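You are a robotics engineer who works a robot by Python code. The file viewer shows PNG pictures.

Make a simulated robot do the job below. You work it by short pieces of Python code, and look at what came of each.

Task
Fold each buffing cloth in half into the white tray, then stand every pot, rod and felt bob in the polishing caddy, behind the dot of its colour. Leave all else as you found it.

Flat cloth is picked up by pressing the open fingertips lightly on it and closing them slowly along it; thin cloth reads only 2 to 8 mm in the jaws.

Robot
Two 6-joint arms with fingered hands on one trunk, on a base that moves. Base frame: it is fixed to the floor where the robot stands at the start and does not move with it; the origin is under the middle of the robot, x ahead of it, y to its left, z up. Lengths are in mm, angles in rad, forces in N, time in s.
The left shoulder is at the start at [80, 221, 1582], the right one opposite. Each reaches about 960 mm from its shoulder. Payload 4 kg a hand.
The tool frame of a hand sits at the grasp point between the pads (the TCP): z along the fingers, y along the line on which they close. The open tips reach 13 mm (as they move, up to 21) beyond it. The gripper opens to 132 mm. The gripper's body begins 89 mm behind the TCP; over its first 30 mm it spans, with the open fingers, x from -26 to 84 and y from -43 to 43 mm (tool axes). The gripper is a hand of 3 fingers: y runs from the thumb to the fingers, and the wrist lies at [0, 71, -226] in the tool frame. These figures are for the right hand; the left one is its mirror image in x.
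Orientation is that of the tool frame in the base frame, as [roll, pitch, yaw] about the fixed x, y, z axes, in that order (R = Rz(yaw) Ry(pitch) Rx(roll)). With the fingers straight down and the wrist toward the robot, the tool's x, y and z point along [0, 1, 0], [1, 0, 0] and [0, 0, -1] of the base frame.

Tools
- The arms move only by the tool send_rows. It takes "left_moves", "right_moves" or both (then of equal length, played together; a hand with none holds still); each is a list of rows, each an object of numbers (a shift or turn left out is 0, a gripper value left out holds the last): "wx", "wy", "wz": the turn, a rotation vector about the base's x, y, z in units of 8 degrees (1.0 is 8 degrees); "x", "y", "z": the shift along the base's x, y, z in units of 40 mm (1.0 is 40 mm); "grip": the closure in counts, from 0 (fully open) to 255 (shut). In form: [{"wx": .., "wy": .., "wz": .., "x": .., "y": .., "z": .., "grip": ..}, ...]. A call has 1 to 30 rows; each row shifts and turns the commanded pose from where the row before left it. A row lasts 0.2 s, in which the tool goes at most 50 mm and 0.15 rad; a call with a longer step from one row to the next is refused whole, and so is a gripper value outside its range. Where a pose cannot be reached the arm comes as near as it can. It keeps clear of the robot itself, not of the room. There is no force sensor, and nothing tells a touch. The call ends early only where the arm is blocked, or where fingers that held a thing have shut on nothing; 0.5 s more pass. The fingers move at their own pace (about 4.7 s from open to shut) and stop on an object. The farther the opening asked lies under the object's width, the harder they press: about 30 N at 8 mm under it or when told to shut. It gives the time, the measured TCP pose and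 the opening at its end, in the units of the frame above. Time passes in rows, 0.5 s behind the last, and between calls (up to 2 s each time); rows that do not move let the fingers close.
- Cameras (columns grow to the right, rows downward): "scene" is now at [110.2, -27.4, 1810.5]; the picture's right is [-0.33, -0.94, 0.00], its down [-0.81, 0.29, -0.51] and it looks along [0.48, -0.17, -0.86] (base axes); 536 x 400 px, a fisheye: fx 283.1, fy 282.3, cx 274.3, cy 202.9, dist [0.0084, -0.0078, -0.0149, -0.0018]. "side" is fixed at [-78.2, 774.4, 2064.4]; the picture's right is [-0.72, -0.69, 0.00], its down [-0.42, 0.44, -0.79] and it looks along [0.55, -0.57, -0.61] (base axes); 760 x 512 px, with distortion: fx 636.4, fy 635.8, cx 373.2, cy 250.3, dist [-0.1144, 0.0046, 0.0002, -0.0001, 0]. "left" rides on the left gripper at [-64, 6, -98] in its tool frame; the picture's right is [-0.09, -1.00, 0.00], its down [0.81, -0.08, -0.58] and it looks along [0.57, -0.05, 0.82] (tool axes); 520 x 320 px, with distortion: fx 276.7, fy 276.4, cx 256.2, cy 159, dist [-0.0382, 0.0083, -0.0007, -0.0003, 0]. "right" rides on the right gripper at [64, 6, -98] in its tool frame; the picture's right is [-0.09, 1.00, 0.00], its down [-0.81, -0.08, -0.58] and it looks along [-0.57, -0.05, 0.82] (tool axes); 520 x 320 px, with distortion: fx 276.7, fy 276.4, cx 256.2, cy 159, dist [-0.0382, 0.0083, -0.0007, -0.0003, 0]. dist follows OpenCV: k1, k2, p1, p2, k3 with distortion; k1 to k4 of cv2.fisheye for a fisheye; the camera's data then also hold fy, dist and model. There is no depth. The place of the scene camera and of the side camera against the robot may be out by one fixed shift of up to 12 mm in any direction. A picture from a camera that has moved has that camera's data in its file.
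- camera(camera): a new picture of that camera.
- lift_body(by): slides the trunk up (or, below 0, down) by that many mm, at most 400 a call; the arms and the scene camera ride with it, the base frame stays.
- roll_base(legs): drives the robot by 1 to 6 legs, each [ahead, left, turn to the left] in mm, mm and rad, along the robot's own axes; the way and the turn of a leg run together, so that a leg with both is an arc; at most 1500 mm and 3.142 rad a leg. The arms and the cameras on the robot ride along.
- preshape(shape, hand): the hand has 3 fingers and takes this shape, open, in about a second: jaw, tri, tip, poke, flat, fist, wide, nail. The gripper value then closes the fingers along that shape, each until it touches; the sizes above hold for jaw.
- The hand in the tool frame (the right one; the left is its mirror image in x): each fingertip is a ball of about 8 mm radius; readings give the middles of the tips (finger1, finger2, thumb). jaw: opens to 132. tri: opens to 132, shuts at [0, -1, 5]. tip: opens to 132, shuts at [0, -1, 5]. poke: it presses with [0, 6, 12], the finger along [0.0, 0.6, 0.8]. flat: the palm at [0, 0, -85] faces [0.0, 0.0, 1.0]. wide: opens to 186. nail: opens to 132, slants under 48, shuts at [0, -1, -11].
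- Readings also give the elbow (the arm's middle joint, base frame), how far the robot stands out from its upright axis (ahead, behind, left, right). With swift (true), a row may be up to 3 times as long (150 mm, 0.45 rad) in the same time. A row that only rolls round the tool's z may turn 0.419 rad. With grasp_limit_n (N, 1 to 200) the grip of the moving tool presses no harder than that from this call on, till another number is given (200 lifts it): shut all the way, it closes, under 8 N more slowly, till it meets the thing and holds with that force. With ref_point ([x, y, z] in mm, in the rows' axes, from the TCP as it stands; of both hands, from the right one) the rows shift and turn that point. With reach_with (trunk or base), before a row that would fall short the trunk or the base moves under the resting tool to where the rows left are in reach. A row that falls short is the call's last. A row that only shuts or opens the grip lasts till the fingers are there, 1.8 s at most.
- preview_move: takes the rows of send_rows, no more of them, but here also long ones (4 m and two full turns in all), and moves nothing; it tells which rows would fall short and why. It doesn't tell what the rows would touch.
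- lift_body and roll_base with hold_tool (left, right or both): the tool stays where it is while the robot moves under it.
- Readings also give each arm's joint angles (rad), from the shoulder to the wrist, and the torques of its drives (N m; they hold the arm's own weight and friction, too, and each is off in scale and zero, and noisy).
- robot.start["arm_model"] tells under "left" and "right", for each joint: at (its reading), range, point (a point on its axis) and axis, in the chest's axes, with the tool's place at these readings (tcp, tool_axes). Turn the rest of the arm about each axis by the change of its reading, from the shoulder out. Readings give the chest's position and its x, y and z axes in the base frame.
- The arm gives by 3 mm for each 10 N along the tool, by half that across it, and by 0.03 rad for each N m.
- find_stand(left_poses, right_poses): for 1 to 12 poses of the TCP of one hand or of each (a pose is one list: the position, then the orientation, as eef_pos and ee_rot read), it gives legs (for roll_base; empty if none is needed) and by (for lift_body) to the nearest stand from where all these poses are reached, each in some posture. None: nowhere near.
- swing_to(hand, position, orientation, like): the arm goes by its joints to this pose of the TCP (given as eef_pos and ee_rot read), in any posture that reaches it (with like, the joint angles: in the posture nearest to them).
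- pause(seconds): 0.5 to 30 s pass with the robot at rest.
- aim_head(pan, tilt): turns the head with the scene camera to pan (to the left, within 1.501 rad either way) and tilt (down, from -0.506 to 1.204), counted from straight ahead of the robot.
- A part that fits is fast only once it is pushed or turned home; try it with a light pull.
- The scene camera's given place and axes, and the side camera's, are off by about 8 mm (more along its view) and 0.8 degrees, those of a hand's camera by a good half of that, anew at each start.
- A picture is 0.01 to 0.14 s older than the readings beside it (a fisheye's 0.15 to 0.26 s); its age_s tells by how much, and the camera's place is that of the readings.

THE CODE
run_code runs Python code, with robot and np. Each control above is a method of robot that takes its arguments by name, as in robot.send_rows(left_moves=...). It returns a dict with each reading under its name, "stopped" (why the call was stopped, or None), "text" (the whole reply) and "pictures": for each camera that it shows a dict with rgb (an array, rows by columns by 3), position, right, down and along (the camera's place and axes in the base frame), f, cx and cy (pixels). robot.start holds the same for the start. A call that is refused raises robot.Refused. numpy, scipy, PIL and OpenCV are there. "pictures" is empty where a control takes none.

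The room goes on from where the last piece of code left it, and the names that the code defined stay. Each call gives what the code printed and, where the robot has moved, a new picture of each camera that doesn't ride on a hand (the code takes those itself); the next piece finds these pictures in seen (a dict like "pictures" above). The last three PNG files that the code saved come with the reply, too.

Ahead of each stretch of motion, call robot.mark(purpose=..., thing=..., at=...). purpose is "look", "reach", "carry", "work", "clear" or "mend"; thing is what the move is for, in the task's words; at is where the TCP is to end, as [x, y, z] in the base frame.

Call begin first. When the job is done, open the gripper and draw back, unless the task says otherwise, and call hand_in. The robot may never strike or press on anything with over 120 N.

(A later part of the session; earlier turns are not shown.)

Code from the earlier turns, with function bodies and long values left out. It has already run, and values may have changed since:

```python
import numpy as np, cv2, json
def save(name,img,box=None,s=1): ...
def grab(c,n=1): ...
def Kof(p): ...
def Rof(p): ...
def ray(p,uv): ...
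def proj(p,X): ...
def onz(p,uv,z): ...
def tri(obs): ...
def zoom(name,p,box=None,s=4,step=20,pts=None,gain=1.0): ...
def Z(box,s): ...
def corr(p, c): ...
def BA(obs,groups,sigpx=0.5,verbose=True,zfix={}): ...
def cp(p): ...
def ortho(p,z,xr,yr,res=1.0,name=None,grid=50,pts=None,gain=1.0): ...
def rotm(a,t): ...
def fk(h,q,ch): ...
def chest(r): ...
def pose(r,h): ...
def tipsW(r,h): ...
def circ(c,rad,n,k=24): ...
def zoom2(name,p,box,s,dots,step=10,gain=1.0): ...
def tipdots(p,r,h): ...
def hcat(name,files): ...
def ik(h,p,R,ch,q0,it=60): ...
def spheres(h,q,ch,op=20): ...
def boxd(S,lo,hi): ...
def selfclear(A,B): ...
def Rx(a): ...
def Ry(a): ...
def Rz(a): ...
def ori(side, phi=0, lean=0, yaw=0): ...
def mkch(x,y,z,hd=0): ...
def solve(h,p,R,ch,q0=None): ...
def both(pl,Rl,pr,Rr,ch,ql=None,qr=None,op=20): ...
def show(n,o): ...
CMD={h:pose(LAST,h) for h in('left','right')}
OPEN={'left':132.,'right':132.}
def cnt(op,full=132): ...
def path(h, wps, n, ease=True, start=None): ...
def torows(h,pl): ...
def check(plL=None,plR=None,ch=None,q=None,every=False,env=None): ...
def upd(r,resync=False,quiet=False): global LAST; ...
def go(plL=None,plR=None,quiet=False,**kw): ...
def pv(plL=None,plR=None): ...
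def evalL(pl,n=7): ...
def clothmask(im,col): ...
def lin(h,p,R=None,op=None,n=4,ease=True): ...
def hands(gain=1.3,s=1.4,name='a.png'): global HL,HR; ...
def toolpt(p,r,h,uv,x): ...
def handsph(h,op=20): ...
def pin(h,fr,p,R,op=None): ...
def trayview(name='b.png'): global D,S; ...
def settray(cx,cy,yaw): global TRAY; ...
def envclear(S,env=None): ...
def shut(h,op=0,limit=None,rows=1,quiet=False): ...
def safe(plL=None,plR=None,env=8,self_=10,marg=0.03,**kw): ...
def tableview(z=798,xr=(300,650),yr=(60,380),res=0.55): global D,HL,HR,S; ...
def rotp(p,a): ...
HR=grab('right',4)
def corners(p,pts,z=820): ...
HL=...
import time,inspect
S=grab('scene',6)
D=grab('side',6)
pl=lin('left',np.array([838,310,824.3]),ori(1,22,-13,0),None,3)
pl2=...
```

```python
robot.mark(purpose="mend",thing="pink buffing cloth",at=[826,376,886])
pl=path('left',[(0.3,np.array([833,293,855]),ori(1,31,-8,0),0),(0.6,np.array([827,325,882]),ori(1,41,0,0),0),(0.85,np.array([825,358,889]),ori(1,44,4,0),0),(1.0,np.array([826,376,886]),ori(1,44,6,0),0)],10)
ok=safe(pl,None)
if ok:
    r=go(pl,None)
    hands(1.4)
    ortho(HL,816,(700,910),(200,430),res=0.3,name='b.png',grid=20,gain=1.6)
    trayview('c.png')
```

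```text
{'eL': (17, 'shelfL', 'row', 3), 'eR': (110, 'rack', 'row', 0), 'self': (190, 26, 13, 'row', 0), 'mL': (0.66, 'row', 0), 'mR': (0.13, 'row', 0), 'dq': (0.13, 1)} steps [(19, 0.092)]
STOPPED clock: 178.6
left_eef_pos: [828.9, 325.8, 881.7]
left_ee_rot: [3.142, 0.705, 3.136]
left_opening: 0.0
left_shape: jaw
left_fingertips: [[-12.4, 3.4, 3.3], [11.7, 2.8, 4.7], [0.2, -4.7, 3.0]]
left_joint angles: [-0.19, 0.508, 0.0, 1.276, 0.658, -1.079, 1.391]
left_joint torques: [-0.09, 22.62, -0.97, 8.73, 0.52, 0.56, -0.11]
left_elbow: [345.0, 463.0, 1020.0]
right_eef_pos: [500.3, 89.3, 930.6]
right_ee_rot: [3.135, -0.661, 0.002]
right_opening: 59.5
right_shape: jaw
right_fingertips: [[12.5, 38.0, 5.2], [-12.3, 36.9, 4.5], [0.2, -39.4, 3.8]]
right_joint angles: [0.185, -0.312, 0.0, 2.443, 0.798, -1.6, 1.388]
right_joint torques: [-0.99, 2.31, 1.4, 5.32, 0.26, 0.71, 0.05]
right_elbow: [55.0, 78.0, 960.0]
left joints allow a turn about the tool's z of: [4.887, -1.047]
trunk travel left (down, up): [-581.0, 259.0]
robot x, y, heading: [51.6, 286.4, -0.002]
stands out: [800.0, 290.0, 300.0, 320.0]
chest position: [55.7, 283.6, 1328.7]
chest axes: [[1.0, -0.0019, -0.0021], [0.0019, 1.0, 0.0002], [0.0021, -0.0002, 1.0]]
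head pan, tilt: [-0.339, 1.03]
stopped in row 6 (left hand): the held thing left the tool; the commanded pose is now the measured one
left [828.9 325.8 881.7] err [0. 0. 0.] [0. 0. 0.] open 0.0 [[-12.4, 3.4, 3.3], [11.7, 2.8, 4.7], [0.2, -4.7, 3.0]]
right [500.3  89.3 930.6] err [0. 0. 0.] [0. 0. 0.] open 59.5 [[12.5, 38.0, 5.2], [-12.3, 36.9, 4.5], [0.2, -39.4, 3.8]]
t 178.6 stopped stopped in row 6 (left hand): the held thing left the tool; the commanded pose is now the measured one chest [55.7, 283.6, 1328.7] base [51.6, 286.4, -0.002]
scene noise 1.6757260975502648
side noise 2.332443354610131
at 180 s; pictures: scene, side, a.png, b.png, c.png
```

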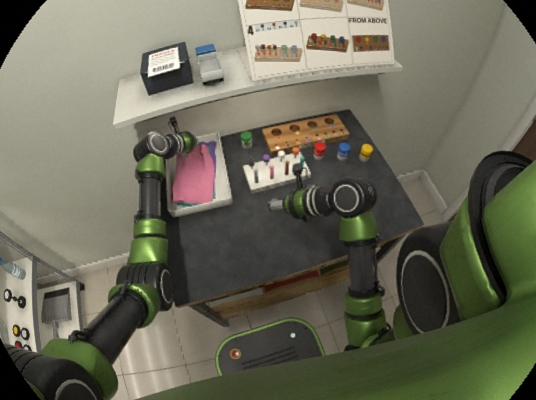

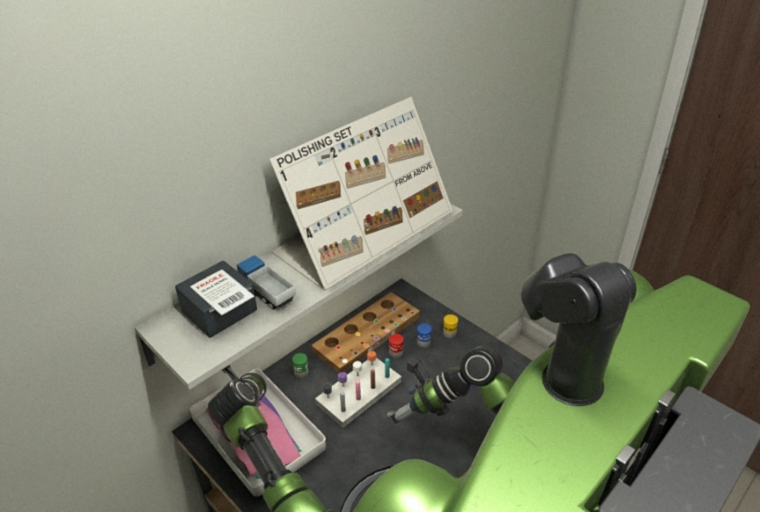

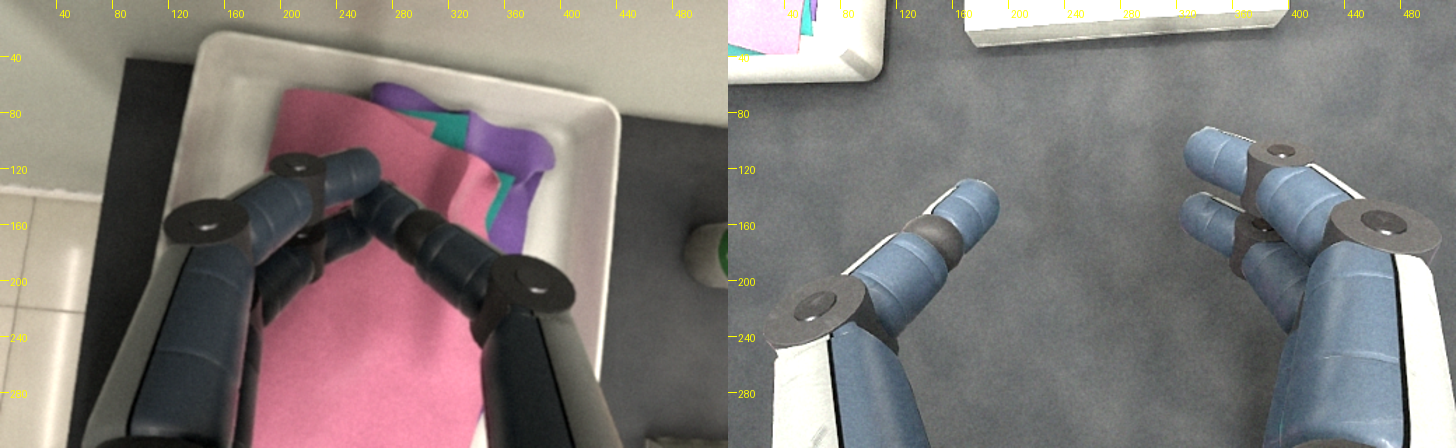

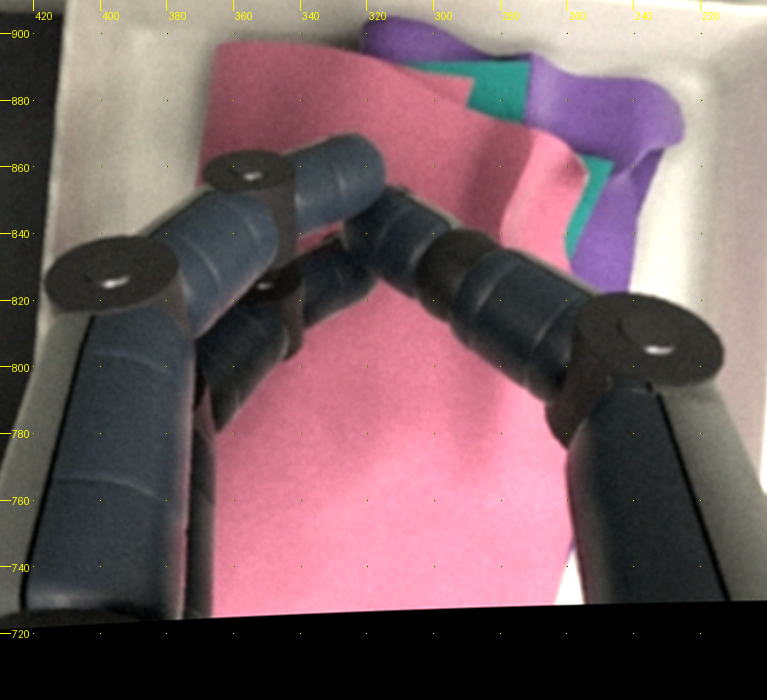

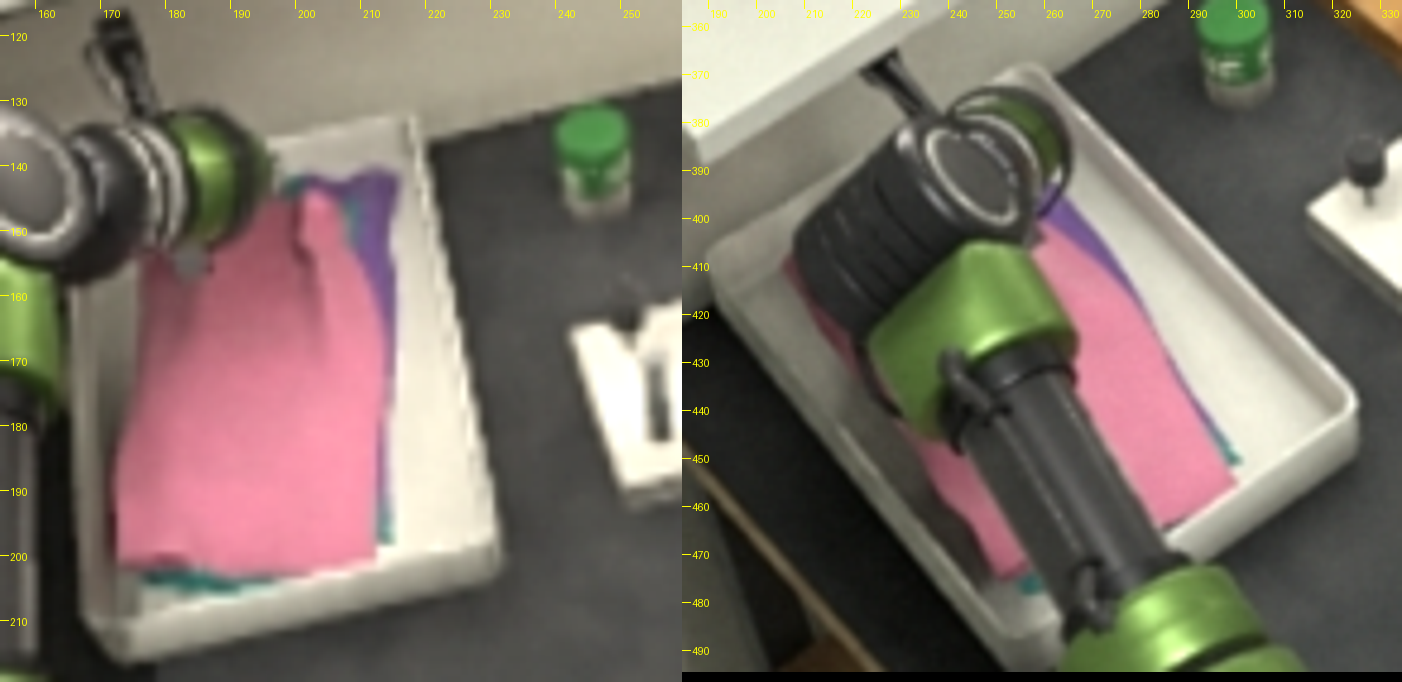

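```python
zoom('a.png',HL,(260,50,420,210),s=6,step=10,gain=1.5)
S=grab('scene',8)
zoom('b.png',S,(185,130,225,170),s=20,step=5,gain=1.2)
print(CMD['left'],OPEN)
```

```text
scene noise 1.660579174172118
(array([828.9, 325.8, 881.7]), array([[-7.61599641e-01,  5.85659409e-03,  6.48021363e-01],
       [ 4.25940737e-03,  9.99982802e-01, -4.03154956e-03],
       [-6.48033830e-01, -3.10239723e-04, -7.61611489e-01]])) {'left': np.float64(0.0), 'right': np.float64(60.0)}
at 183 s; pictures: a.png, b.png
```

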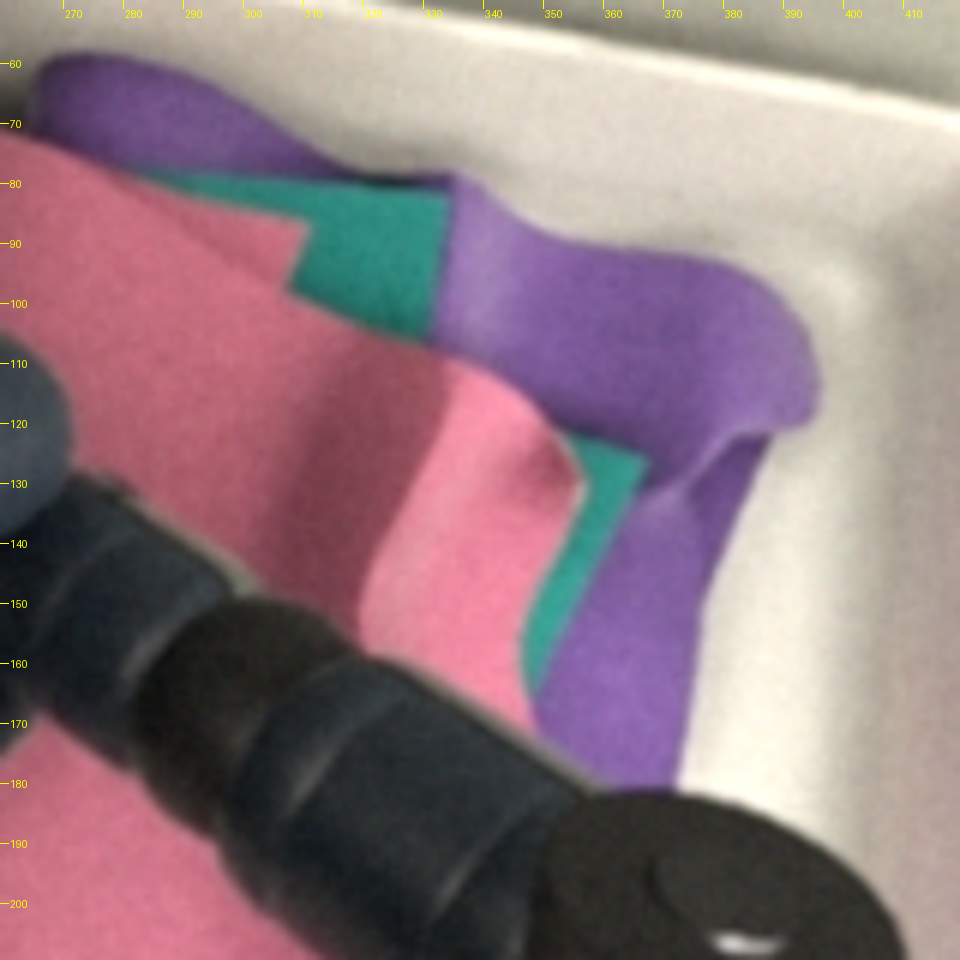

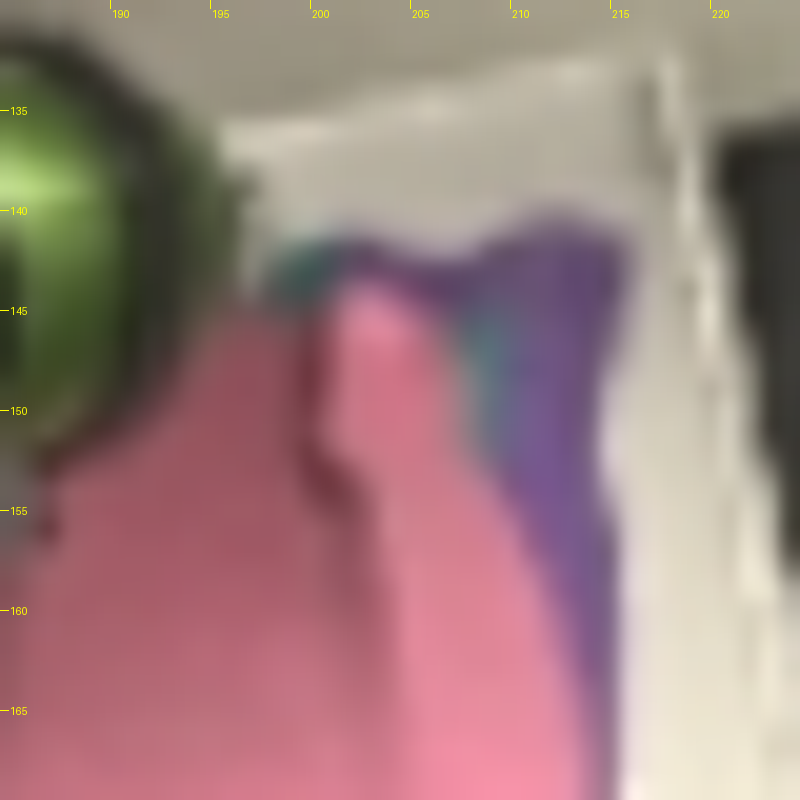

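```python
for a,b in [((320,152),(201,152)),((335,110),(202,143.8)),((357,130),(207,147)),((366.5,125),(209.7,145)),((395,112),(216,142))]:
    print(a,tri([(cp(HL),a),(cp(S),b)]))
for z in (812,820,828):
    print(z,[onz(cp(HL),a,z).round(0).tolist() for a in [(320,152),(335,110),(357,130),(346,156),(303,142),(317,104),(311,86)]])
```

```text
(320, 152) (array([839.6, 281.4, 816.7]), [array([-2.3,  0.8]), array([ 0.3, -0.3])])
(335, 110) (array([869. , 272.3, 823.8]), [array([ 0.5, -0.2]), array([-0.1,  0.1])])
(357, 130) (array([856.6, 255.9, 816. ]), [array([-3.2,  1.6]), array([ 0.4, -0.6])])
(366.5, 125) (array([862.4, 246.3, 814.2]), [array([-0.5,  0.3]), array([ 0.1, -0.1])])
(395, 112) (array([875.8, 221.1, 806.7]), [array([-0.8,  0.6]), array([ 0.1, -0.2])])
812 [[[841.0, 278.0, 812.0]], [[872.0, 269.0, 812.0]], [[859.0, 252.0, 812.0]], [[839.0, 259.0, 812.0]], [[847.0, 291.0, 812.0]], [[876.0, 282.0, 812.0]], [[889.0, 287.0, 812.0]]]
820 [[[840.0, 281.0, 820.0]], [[870.0, 271.0, 820.0]], [[857.0, 255.0, 820.0]], [[838.0, 263.0, 820.0]], [[846.0, 293.0, 820.0]], [[873.0, 284.0, 820.0]], [[886.0, 289.0, 820.0]]]
828 [[[839.0, 283.0, 828.0]], [[867.0, 274.0, 828.0]], [[855.0, 259.0, 828.0]], [[837.0, 266.0, 828.0]], [[844.0, 295.0, 828.0]], [[871.0, 286.0, 828.0]], [[882.0, 291.0, 828.0]]]
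at 183 s; pictures: none, as the robot has not moved
```

```python
robot.mark(purpose="mend",thing="pink buffing cloth",at=[843,280,826])
Rg=ori(1,21,-8,-8)
print(Rg.round(2))
pl=path('left',[(0.6,np.array([838,288,852]),ori(1,28,-5,-5),28),(1.0,np.array([842,280,835]),Rg,28)],7)
if safe(pl,None):
    r=go(pl,None)
    hands(1.6)
    ortho(HL,818,(780,910),(200,400),res=0.22,name='b.png',grid=20,gain=1.8)
    print(tipsW(r,'left'))
```

```text
[[-0.92  0.14  0.37]
 [ 0.18  0.98  0.08]
 [-0.35  0.14 -0.92]]
{'eL': (16, 'shelfL', 'row', 2), 'eR': (110, 'rack', 'row', 0), 'self': (208, 26, 13, 'row', 3), 'mL': (0.44, 'row', 6), 'mR': (0.13, 'row', 0), 'dq': (0.14, 5)} steps [(14, 0.072)]
left [842.1 279.6 834.9] err [ 0.1 -0.4 -0.1] [-0.1 -0.2  0. ] open 27.0 [[-11.9, 22.1, 4.3], [12.2, 20.9, 5.5], [0.2, -22.0, 4.1]]
right [500.2  89.1 930.6] err [-0.1 -0.2  0. ] [0. 0. 0.] open 59.5 [[12.5, 38.0, 5.2], [-12.3, 36.9, 4.5], [0.2, -39.4, 3.8]]
t 184.9 stopped None chest [56.2, 283.1, 1328.6] base [51.6, 286.4, -0.002]
[[857.64398594 299.49620448 838.22197961]
 [835.83858495 302.69652071 828.32387556]
 [840.44919627 258.36797119 828.02062505]]
at 185 s; pictures: scene, side, a.png, b.png
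```

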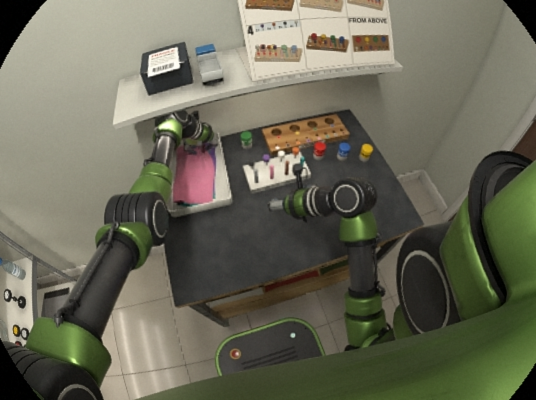

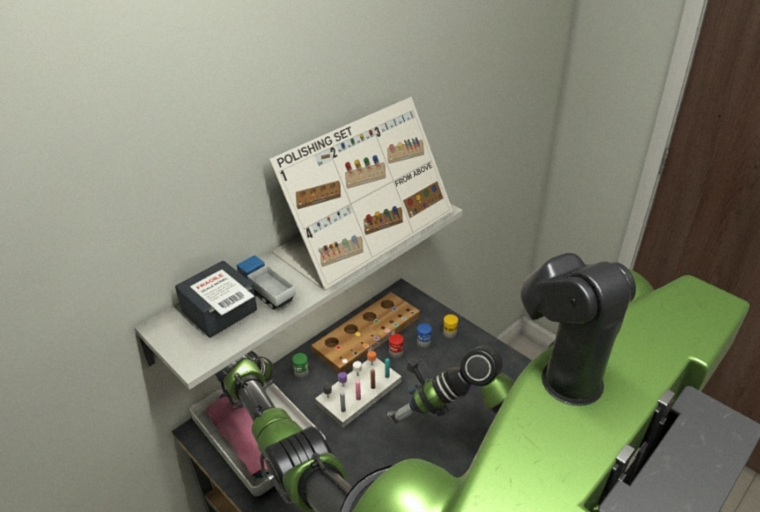

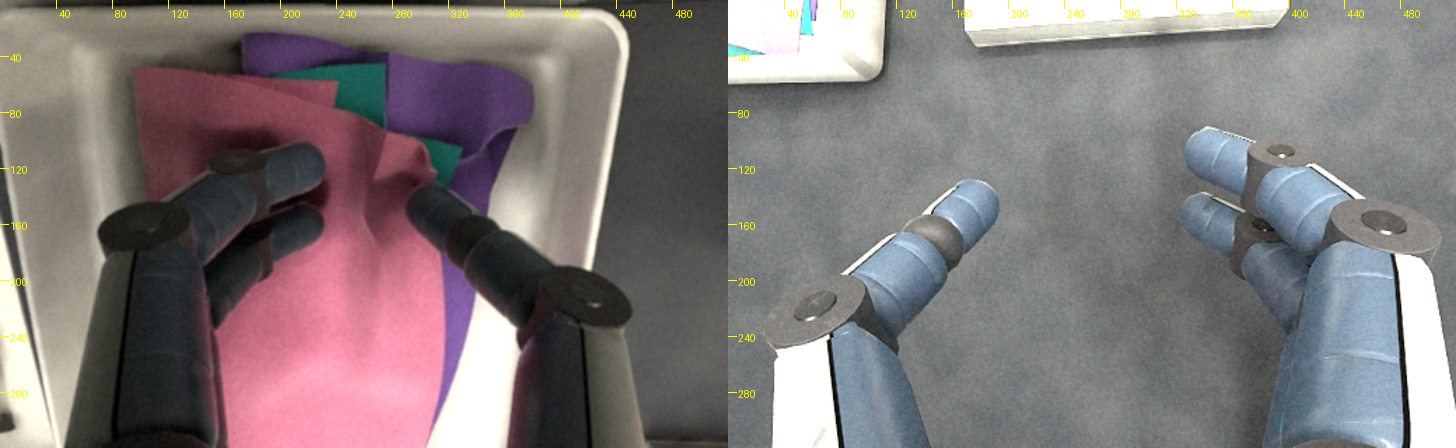

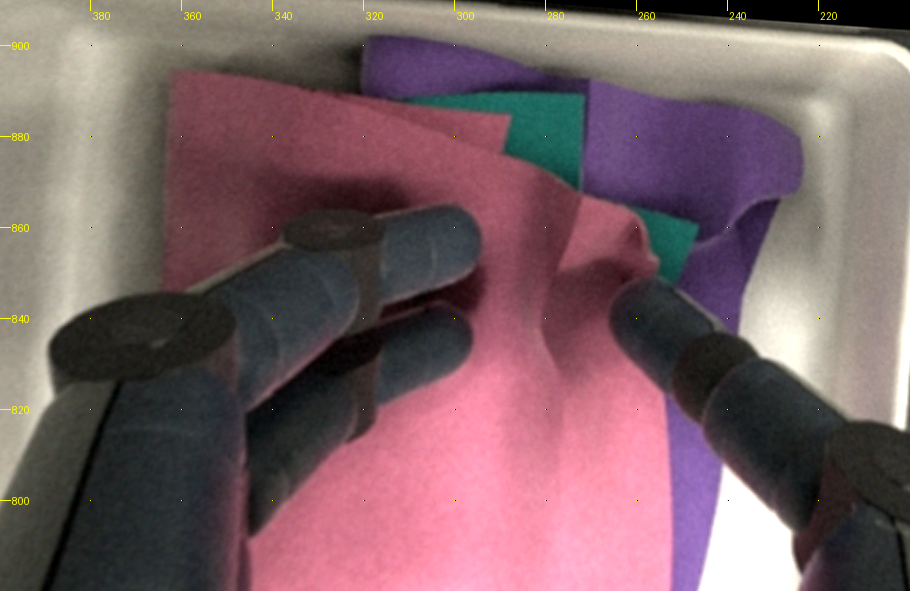

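```python
Rg2=ori(1,21,-12,-8)
pl=path('left',[(0.25,np.array([842.5,281,826]),Rg,28),(1.0,np.array([842.5,281,825.0]),Rg2,0)],10,ease=False)
if safe(pl,None):
    r=go(pl,None,grasp_limit_n=20)
    r=shut('left',0)
    hands(1.6)
    ortho(HL,818,(780,910),(200,400),res=0.22,name='b.png',grid=20,gain=1.8)
    print(tipsW(r,'left'))
```

```text
{'eL': (14, 'trayR', 'row', 7), 'eR': (110, 'rack', 'row', 0), 'self': (209, 28, 15, 'row', 9), 'mL': (0.31, 'row', 9), 'mR': (0.13, 'row', 0), 'dq': (0.13, 0)} steps [(4, 0.009)]
left [843.4 280.4 825.5] err [ 0.9 -0.6  0.5] [-0.1  0.2  0.1] open 8.5 [[-12.4, 8.5, 2.8], [11.5, 9.3, 3.1], [-0.1, -4.9, -0.3]]
right [500.2  89.  930.6] err [-0.1 -0.3  0. ] [0. 0. 0.] open 59.5 [[12.5, 38.0, 5.2], [-12.3, 36.9, 4.5], [0.2, -39.4, 3.8]]
t 187.5 stopped None chest [55.9, 283.1, 1328.7] base [51.6, 286.4, -0.002]
left [843.4 280.6 825.5] err [ 0.9 -0.4  0.5] [-0.1  0.2  0.2] open 8.5 [[-12.4, 8.5, 2.8], [11.2, 7.6, 2.3], [-0.1, -4.9, -0.3]]
right [500.1  88.9 930.6] err [-0.2 -0.4  0. ] [0. 0. 0.] open 59.5 [[12.5, 38.0, 5.2], [-12.3, 36.9, 4.5], [0.2, -39.4, 3.8]]
t 187.8 stopped None chest [55.8, 283.0, 1328.7] base [51.6, 286.4, -0.002]
[[856.95636845 286.7498632  829.00057951]
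 [835.03039799 290.54027028 821.06933538]
 [842.72117581 275.78768891 824.79938624]]
at 188 s; pictures: scene, side, a.png, b.png
```

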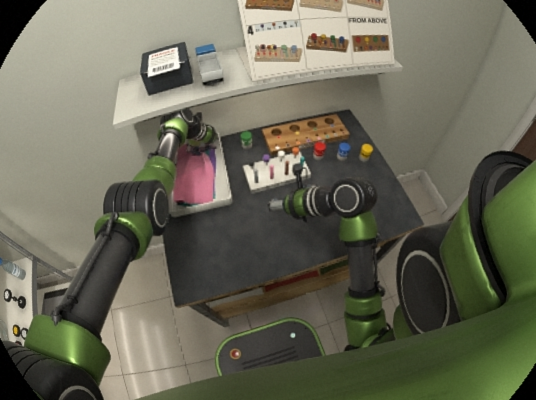

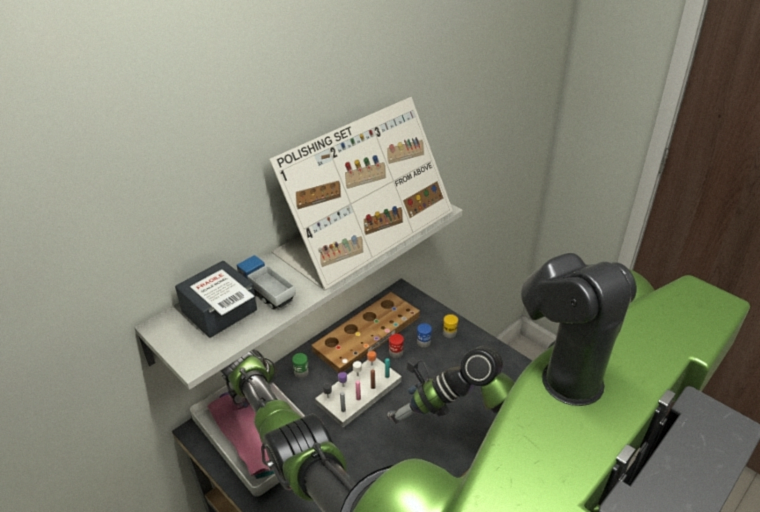

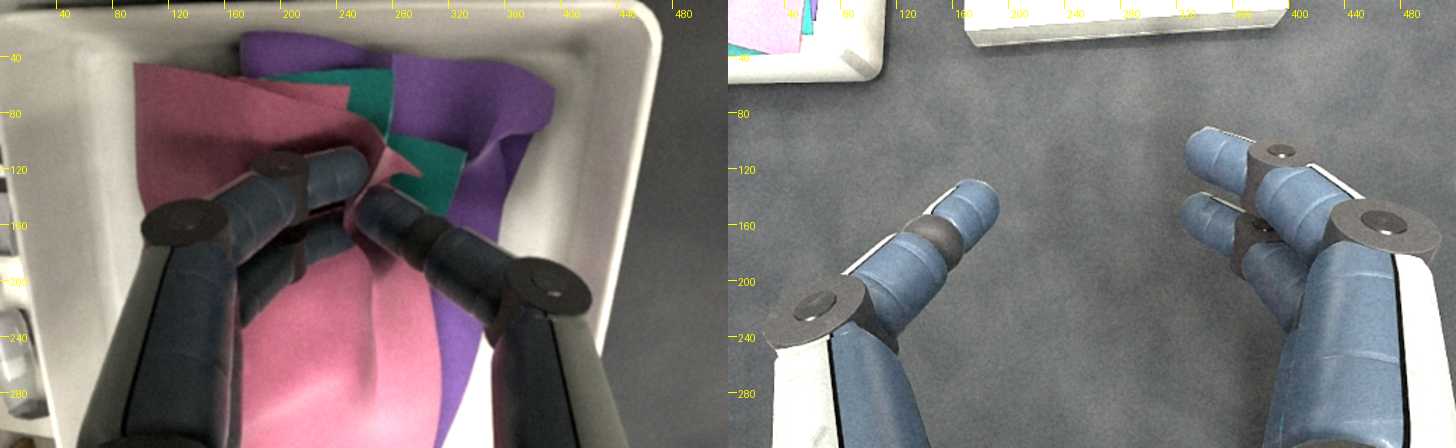

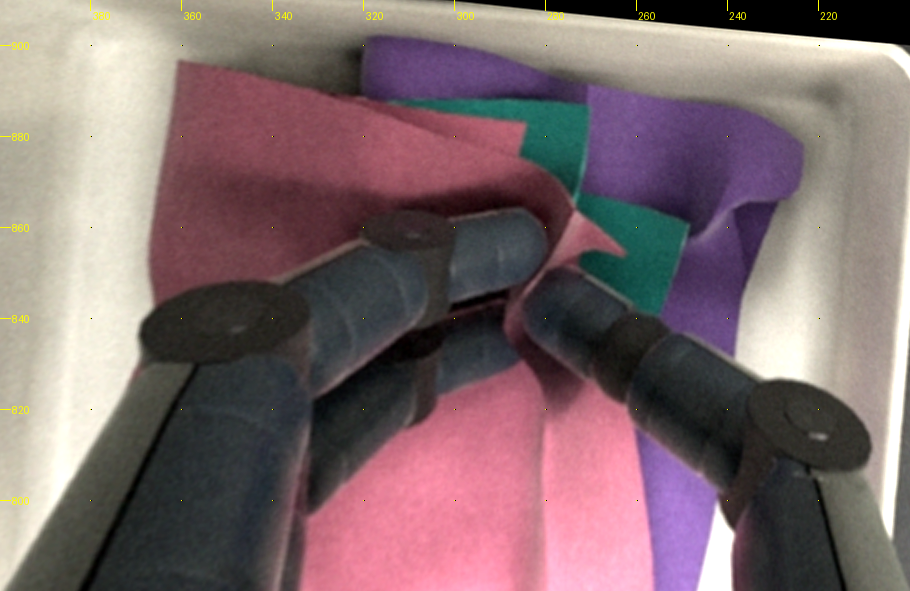

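```python
robot.mark(purpose="mend",thing="pink buffing cloth",at=[830,374,884])
pl=path('left',[(0.35,np.array([841,284,838]),ori(1,24,-11,-8),0),(1.0,np.array([836,304,866]),ori(1,35,-7,-6),0)],7)
if safe(pl,None):
    r=go(pl,None)
    hands(1.5)
    ortho(HL,814,(740,910),(200,410),res=0.25,name='b.png',grid=20,gain=1.6)
    trayview('c.png')
```

```text
{'eL': (15, 'shelfL', 'row', 6), 'eR': (110, 'rack', 'row', 0), 'self': (202, 26, 13, 'row', 2), 'mL': (0.43, 'row', 0), 'mR': (0.13, 'row', 0), 'dq': (0.13, 3)} steps [(9, 0.055)]
left [835.8 303.9 866.2] err [-0.2 -0.1  0.2] [ 0.   0.1 -0.2] open 7.2 [[-12.4, 8.5, 2.8], [12.5, 8.6, 4.2], [-0.1, -4.9, -0.3]]
right [500.3  89.1 930.6] err [ 0.  -0.2  0. ] [0. 0. 0.] open 59.5 [[12.5, 38.0, 5.2], [-12.3, 36.9, 4.5], [0.2, -39.4, 3.8]]
t 189.8 stopped None chest [55.9, 283.2, 1328.7] base [51.6, 286.4, -0.002]
scene noise 1.659006788517203
side noise 2.3396820465383805
at 190 s; pictures: scene, side, a.png, b.png, c.png
```

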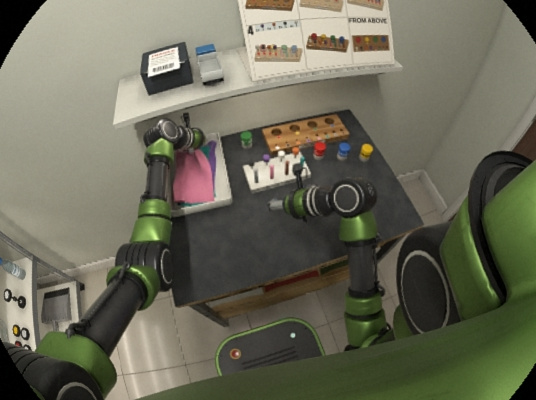

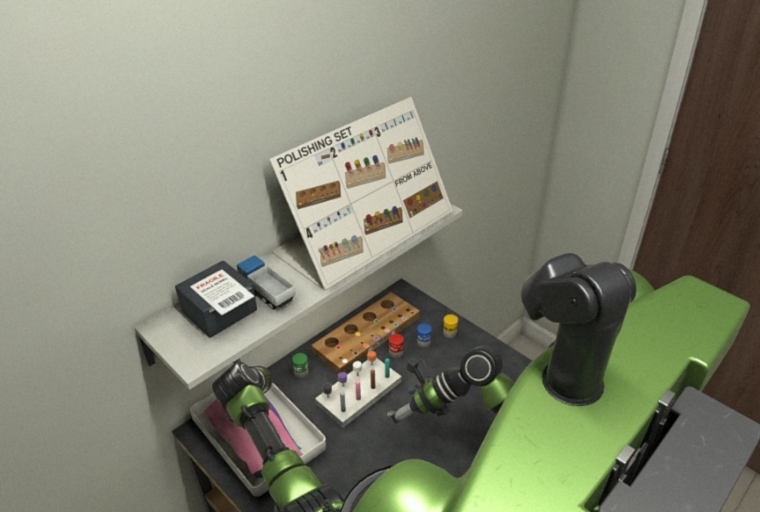

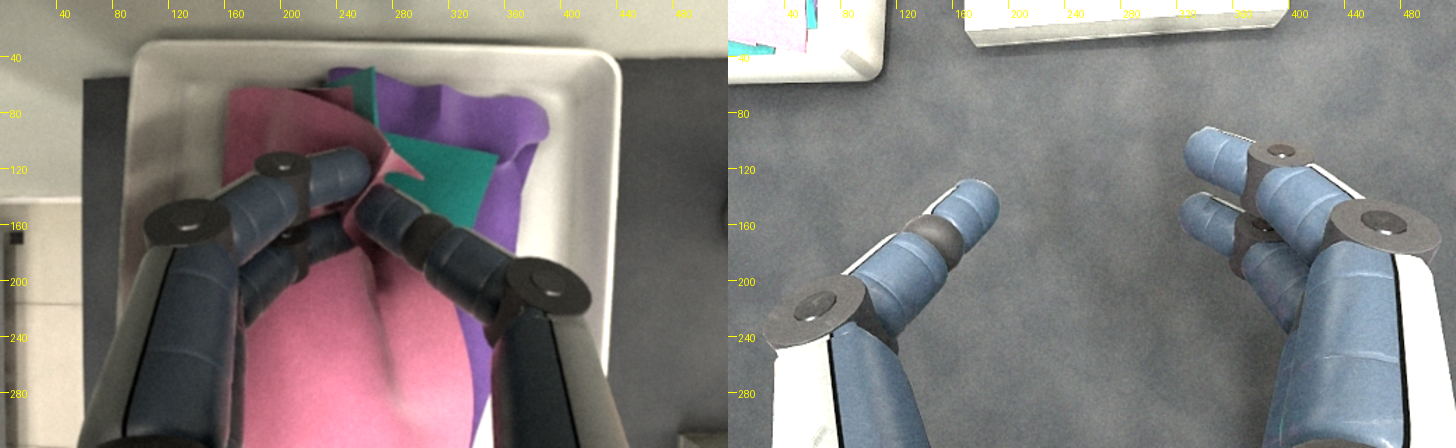

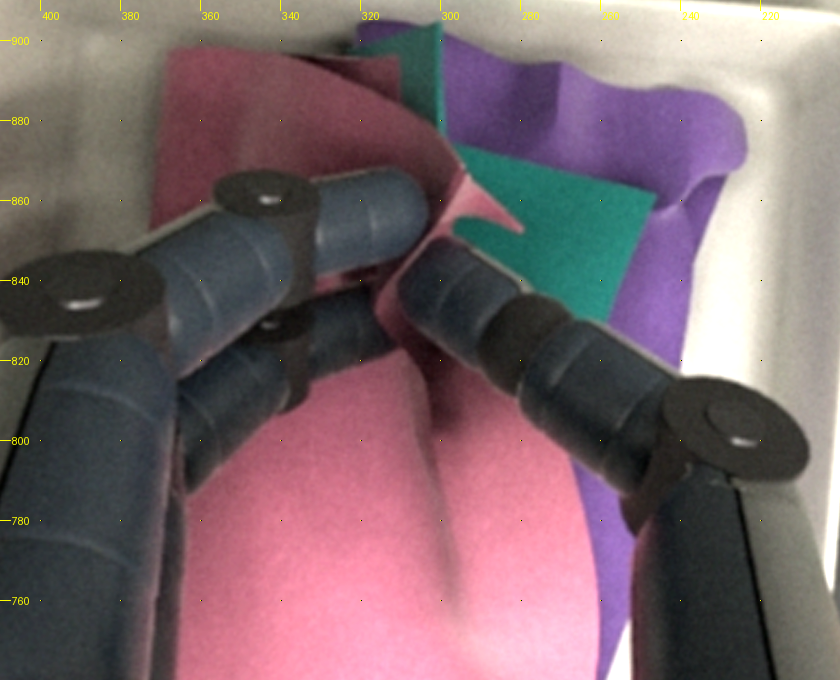

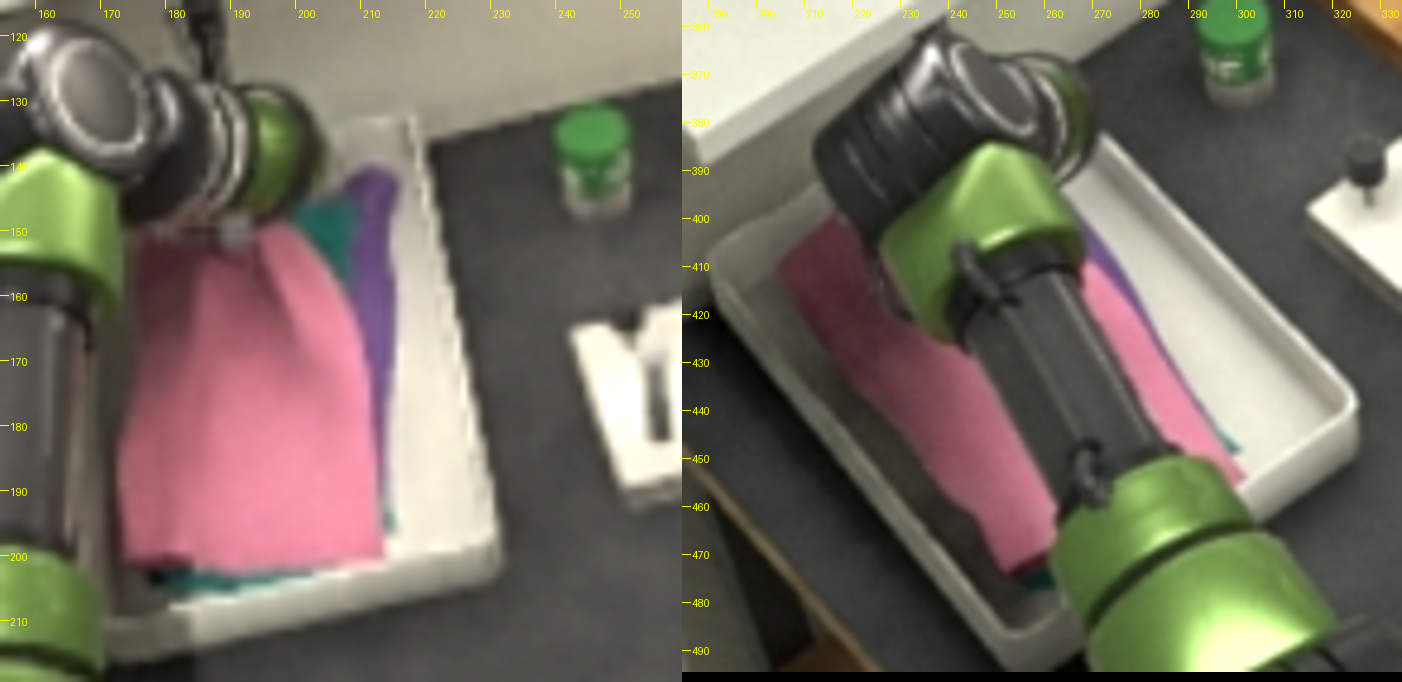

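```python
robot.mark(purpose="mend",thing="pink buffing cloth",at=[838,272,830])
Rg=ori(1,21,-9,-8)
pl=path('left',[(0.55,np.array([836,280,846]),ori(1,27,-8,-8),0),(1.0,np.array([838,272,829.5]),Rg,0)],7)
pl+= [(np.array([838,272,830.]),Rg,12),(np.array([838,272.5,830.5]),Rg,20),(np.array([838,273,831.]),Rg,22)]
if safe(pl,None,env=5):
    r=go(pl,None)
    hands(1.5)
    ortho(HL,818,(780,910),(200,400),res=0.22,name='b.png',grid=20,gain=1.8)
    print(tipsW(r,'left'))
```

```text
{'eL': (12, 'trayR', 'row', 8), 'eR': (110, 'rack', 'row', 0), 'self': (201, 26, 13, 'row', 3), 'mL': (0.43, 'row', 6), 'mR': (0.13, 'row', 0), 'dq': (0.12, 5)} steps [(9, 0.044)]
left [838.3 272.4 830.4] err [ 0.3 -0.6 -0.6] [ 0.1 -0.2  0.2] open 20.5 [[-12.2, 18.6, 5.3], [11.3, 18.0, 4.9], [0.5, -19.9, 3.8]]
right [500.3  89.  930.6] err [ 0.  -0.3  0. ] [0. 0. 0.] open 59.5 [[12.5, 38.0, 5.2], [-12.3, 36.9, 4.5], [0.2, -39.4, 3.8]]
t 192.6 stopped None chest [56.2, 283.1, 1328.7] base [51.6, 286.4, -0.002]
[[853.96611969 288.87702983 832.84339553]
 [832.20980036 292.56017727 824.72754722]
 [836.61999851 253.40122905 823.5498688 ]]
at 193 s; pictures: scene, side, a.png, b.png
```

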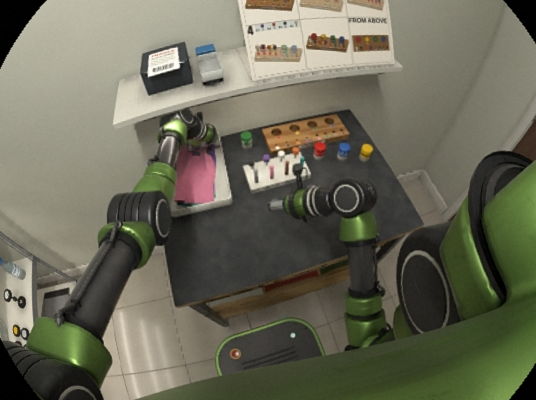

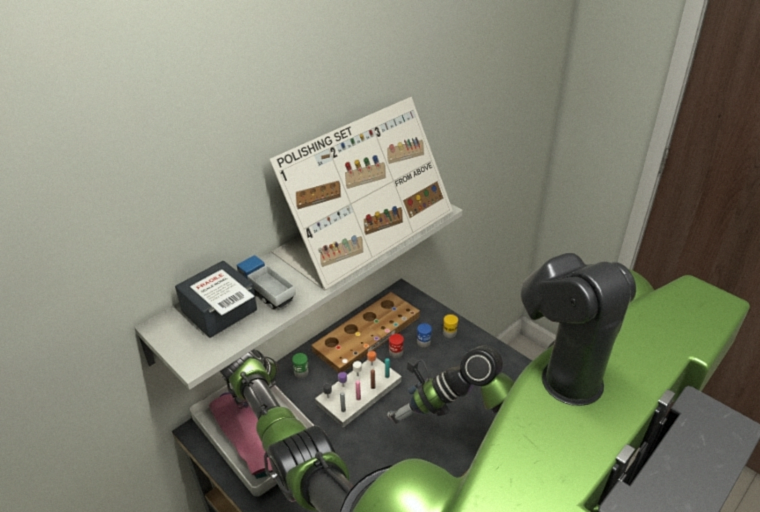

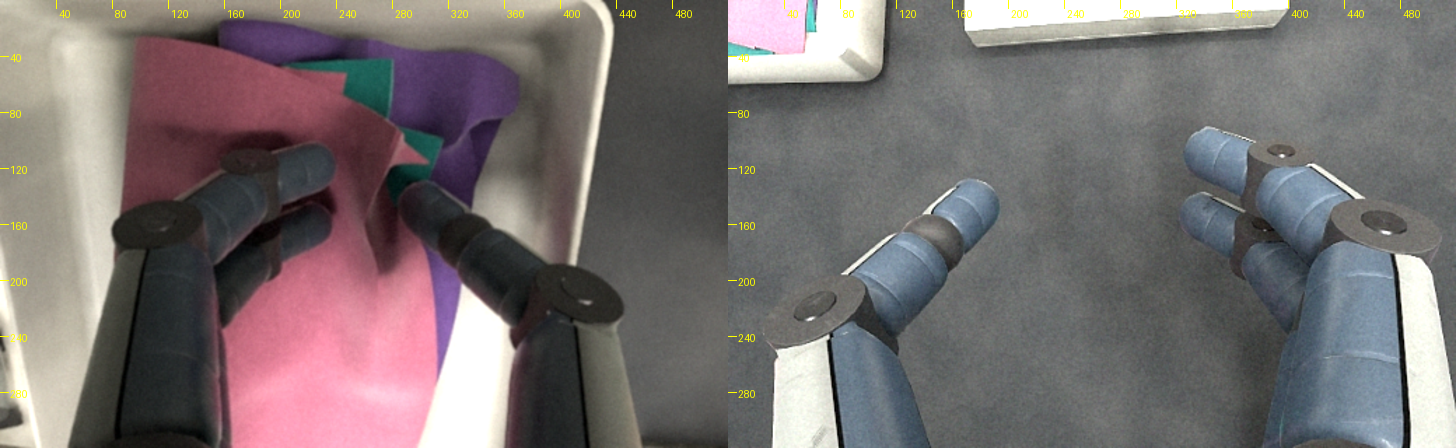

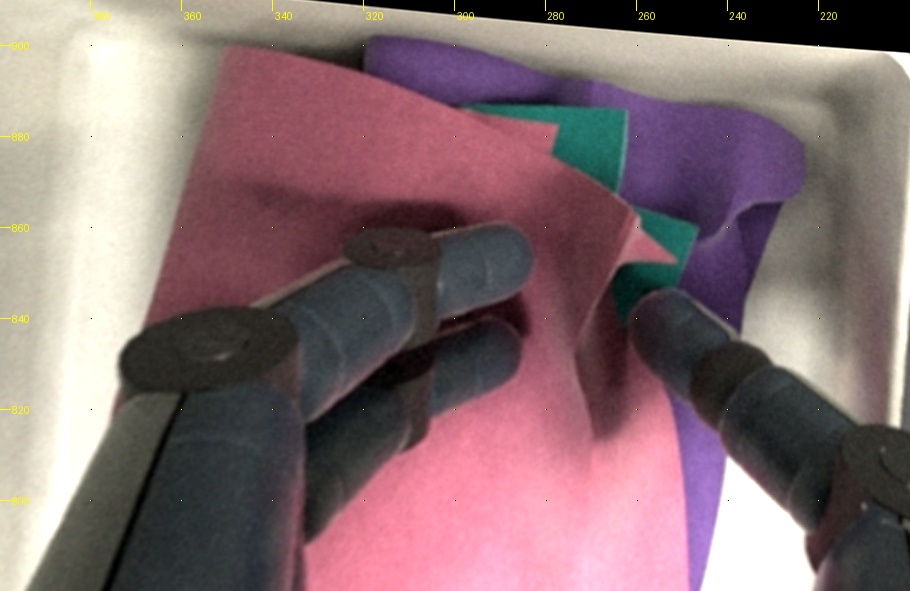

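```python
robot.mark(purpose="mend",thing="pink buffing cloth",at=[841,270,828])
Rg=ori(1,21,-11,-10)
pl=path('left',[(0.3,np.array([841,270.5,829.5]),Rg,20),(1.0,np.array([841,270,828.0]),Rg,0)],7,ease=False)
if safe(pl,None,env=4):
    r=go(pl,None)
    r=shut('left',0)
    hands(1.5); P1=HL
    print(tipsW(r,'left'))
    zoom('b.png',HL,(180,20,380,220),s=5,step=20,gain=1.8)
```

```text
{'eL': (9, 'trayR', 'row', 1), 'eR': (110, 'rack', 'row', 0), 'self': (206, 28, 15, 'row', 0), 'mL': (0.28, 'row', 6), 'mR': (0.13, 'row', 0), 'dq': (0.15, 0)} steps [(2, 0.024)]
left [841.1 270.  827.6] err [ 0.1  0.  -0.4] [ 0.1  0.3 -0. ] open 8.2 [[-12.4, 6.7, 3.0], [12.0, 9.2, 3.8], [0.1, -9.2, 1.8]]
right [500.4  89.  930.5] err [ 0.1 -0.3 -0.1] [0. 0. 0.] open 59.5 [[12.5, 38.0, 5.2], [-12.3, 36.9, 4.5], [0.2, -39.4, 3.8]]
t 195.4 stopped None chest [56.4, 283.0, 1328.7] base [51.6, 286.4, -0.002]
left [840.8 270.1 827.9] err [-0.2  0.1 -0.1] [ 0.1  0.3 -0. ] open 8.2 [[-12.4, 6.7, 3.0], [12.0, 9.2, 3.8], [0.1, -9.2, 1.8]]
right [500.3  89.  930.5] err [ 0.  -0.3 -0.1] [0. 0. 0.] open 59.5 [[12.5, 38.0, 5.2], [-12.3, 36.9, 4.5], [0.2, -39.4, 3.8]]
t 195.8 stopped None chest [56.3, 283.1, 1328.6] base [51.6, 286.4, -0.002]
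[[854.36317836 274.05747484 830.73347591]
 [832.91286317 282.19624131 822.02173335]
 [839.81050522 261.44217096 824.44270388]]
at 196 s; pictures: scene, side, a.png, b.png
```

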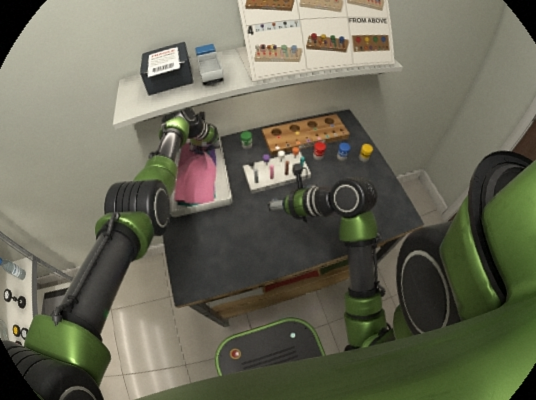

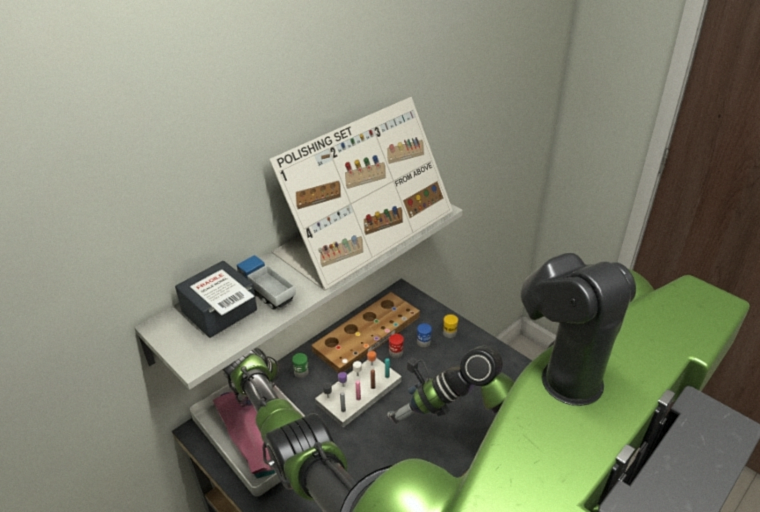

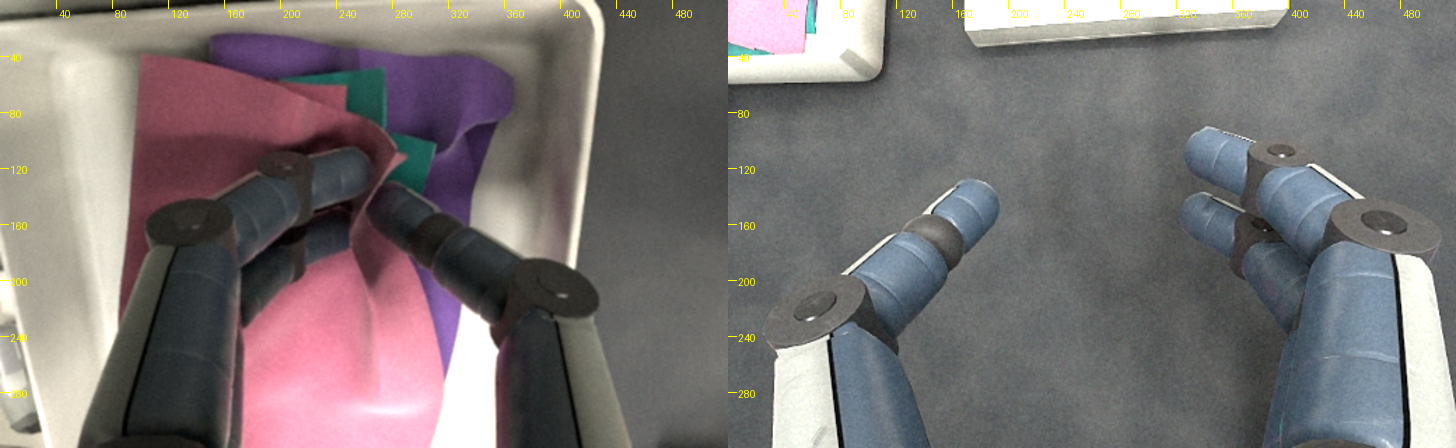

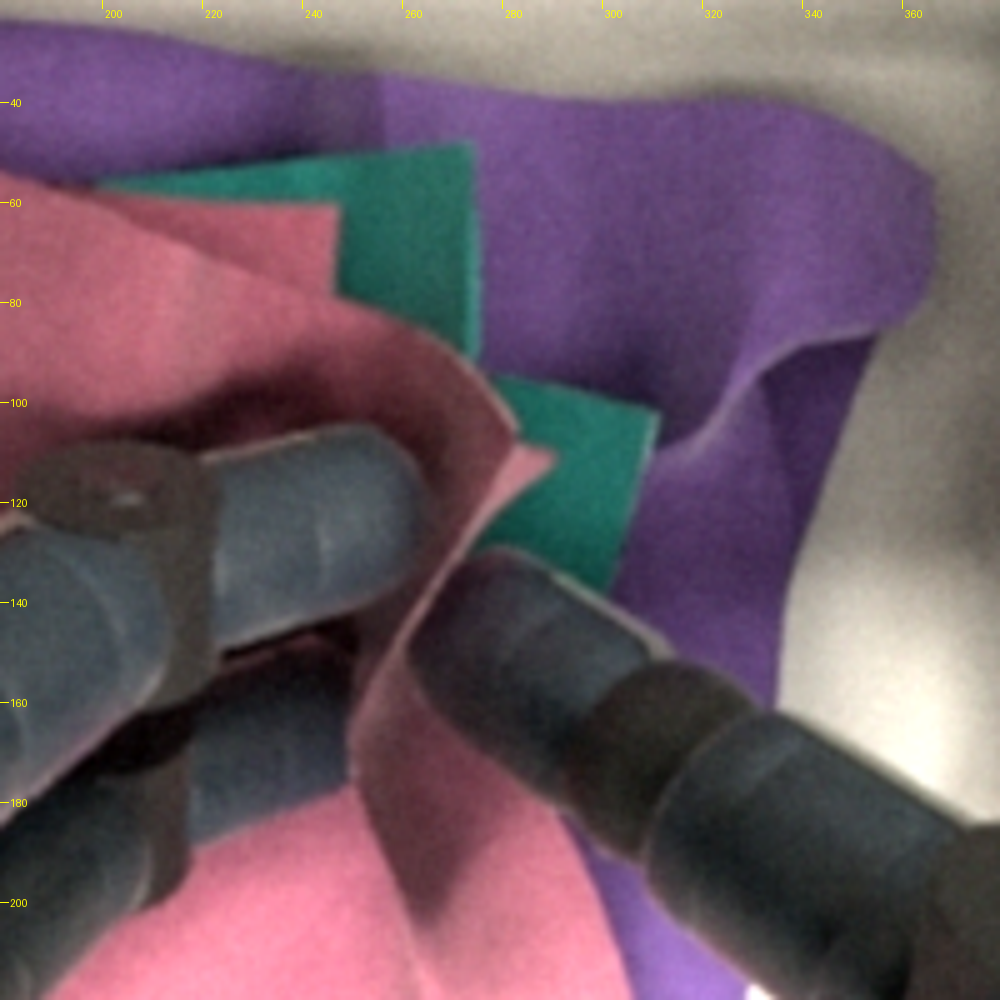

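```python
robot.mark(purpose="mend",thing="pink buffing cloth",at=[838,277,843])
pl=lin('left',np.array([839,276,842]),ori(1,25,-10,-9),None,3)
if safe(pl,None,env=4):
    r=go(pl,None)
    hands(1.5); P2=HL
    zoom('b.png',HL,(180,20,380,220),s=5,step=20,gain=1.8)
```

```text
{'eL': (16, 'trayR', 'row', 0), 'eR': (110, 'rack', 'row', 0), 'self': (199, 26, 13, 'row', 2), 'mL': (0.46, 'row', 0), 'mR': (0.13, 'row', 0), 'dq': (0.13, 1)} steps [(6, 0.029)]
left [837.8 275.6 842. ] err [-1.2 -0.4  0. ] [ 0.1 -0.1  0.2] open 8.5 [[-12.4, 6.7, 3.0], [12.0, 9.2, 3.8], [0.1, -9.2, 1.8]]
right [500.3  89.  930.5] err [ 0.  -0.3 -0.1] [0. 0. 0.] open 59.5 [[12.5, 38.0, 5.2], [-12.3, 36.9, 4.5], [0.2, -39.4, 3.8]]
t 197.0 stopped None chest [56.1, 283.0, 1328.7] base [51.6, 286.4, -0.002]
at 197 s; pictures: scene, side, a.png, b.png
```

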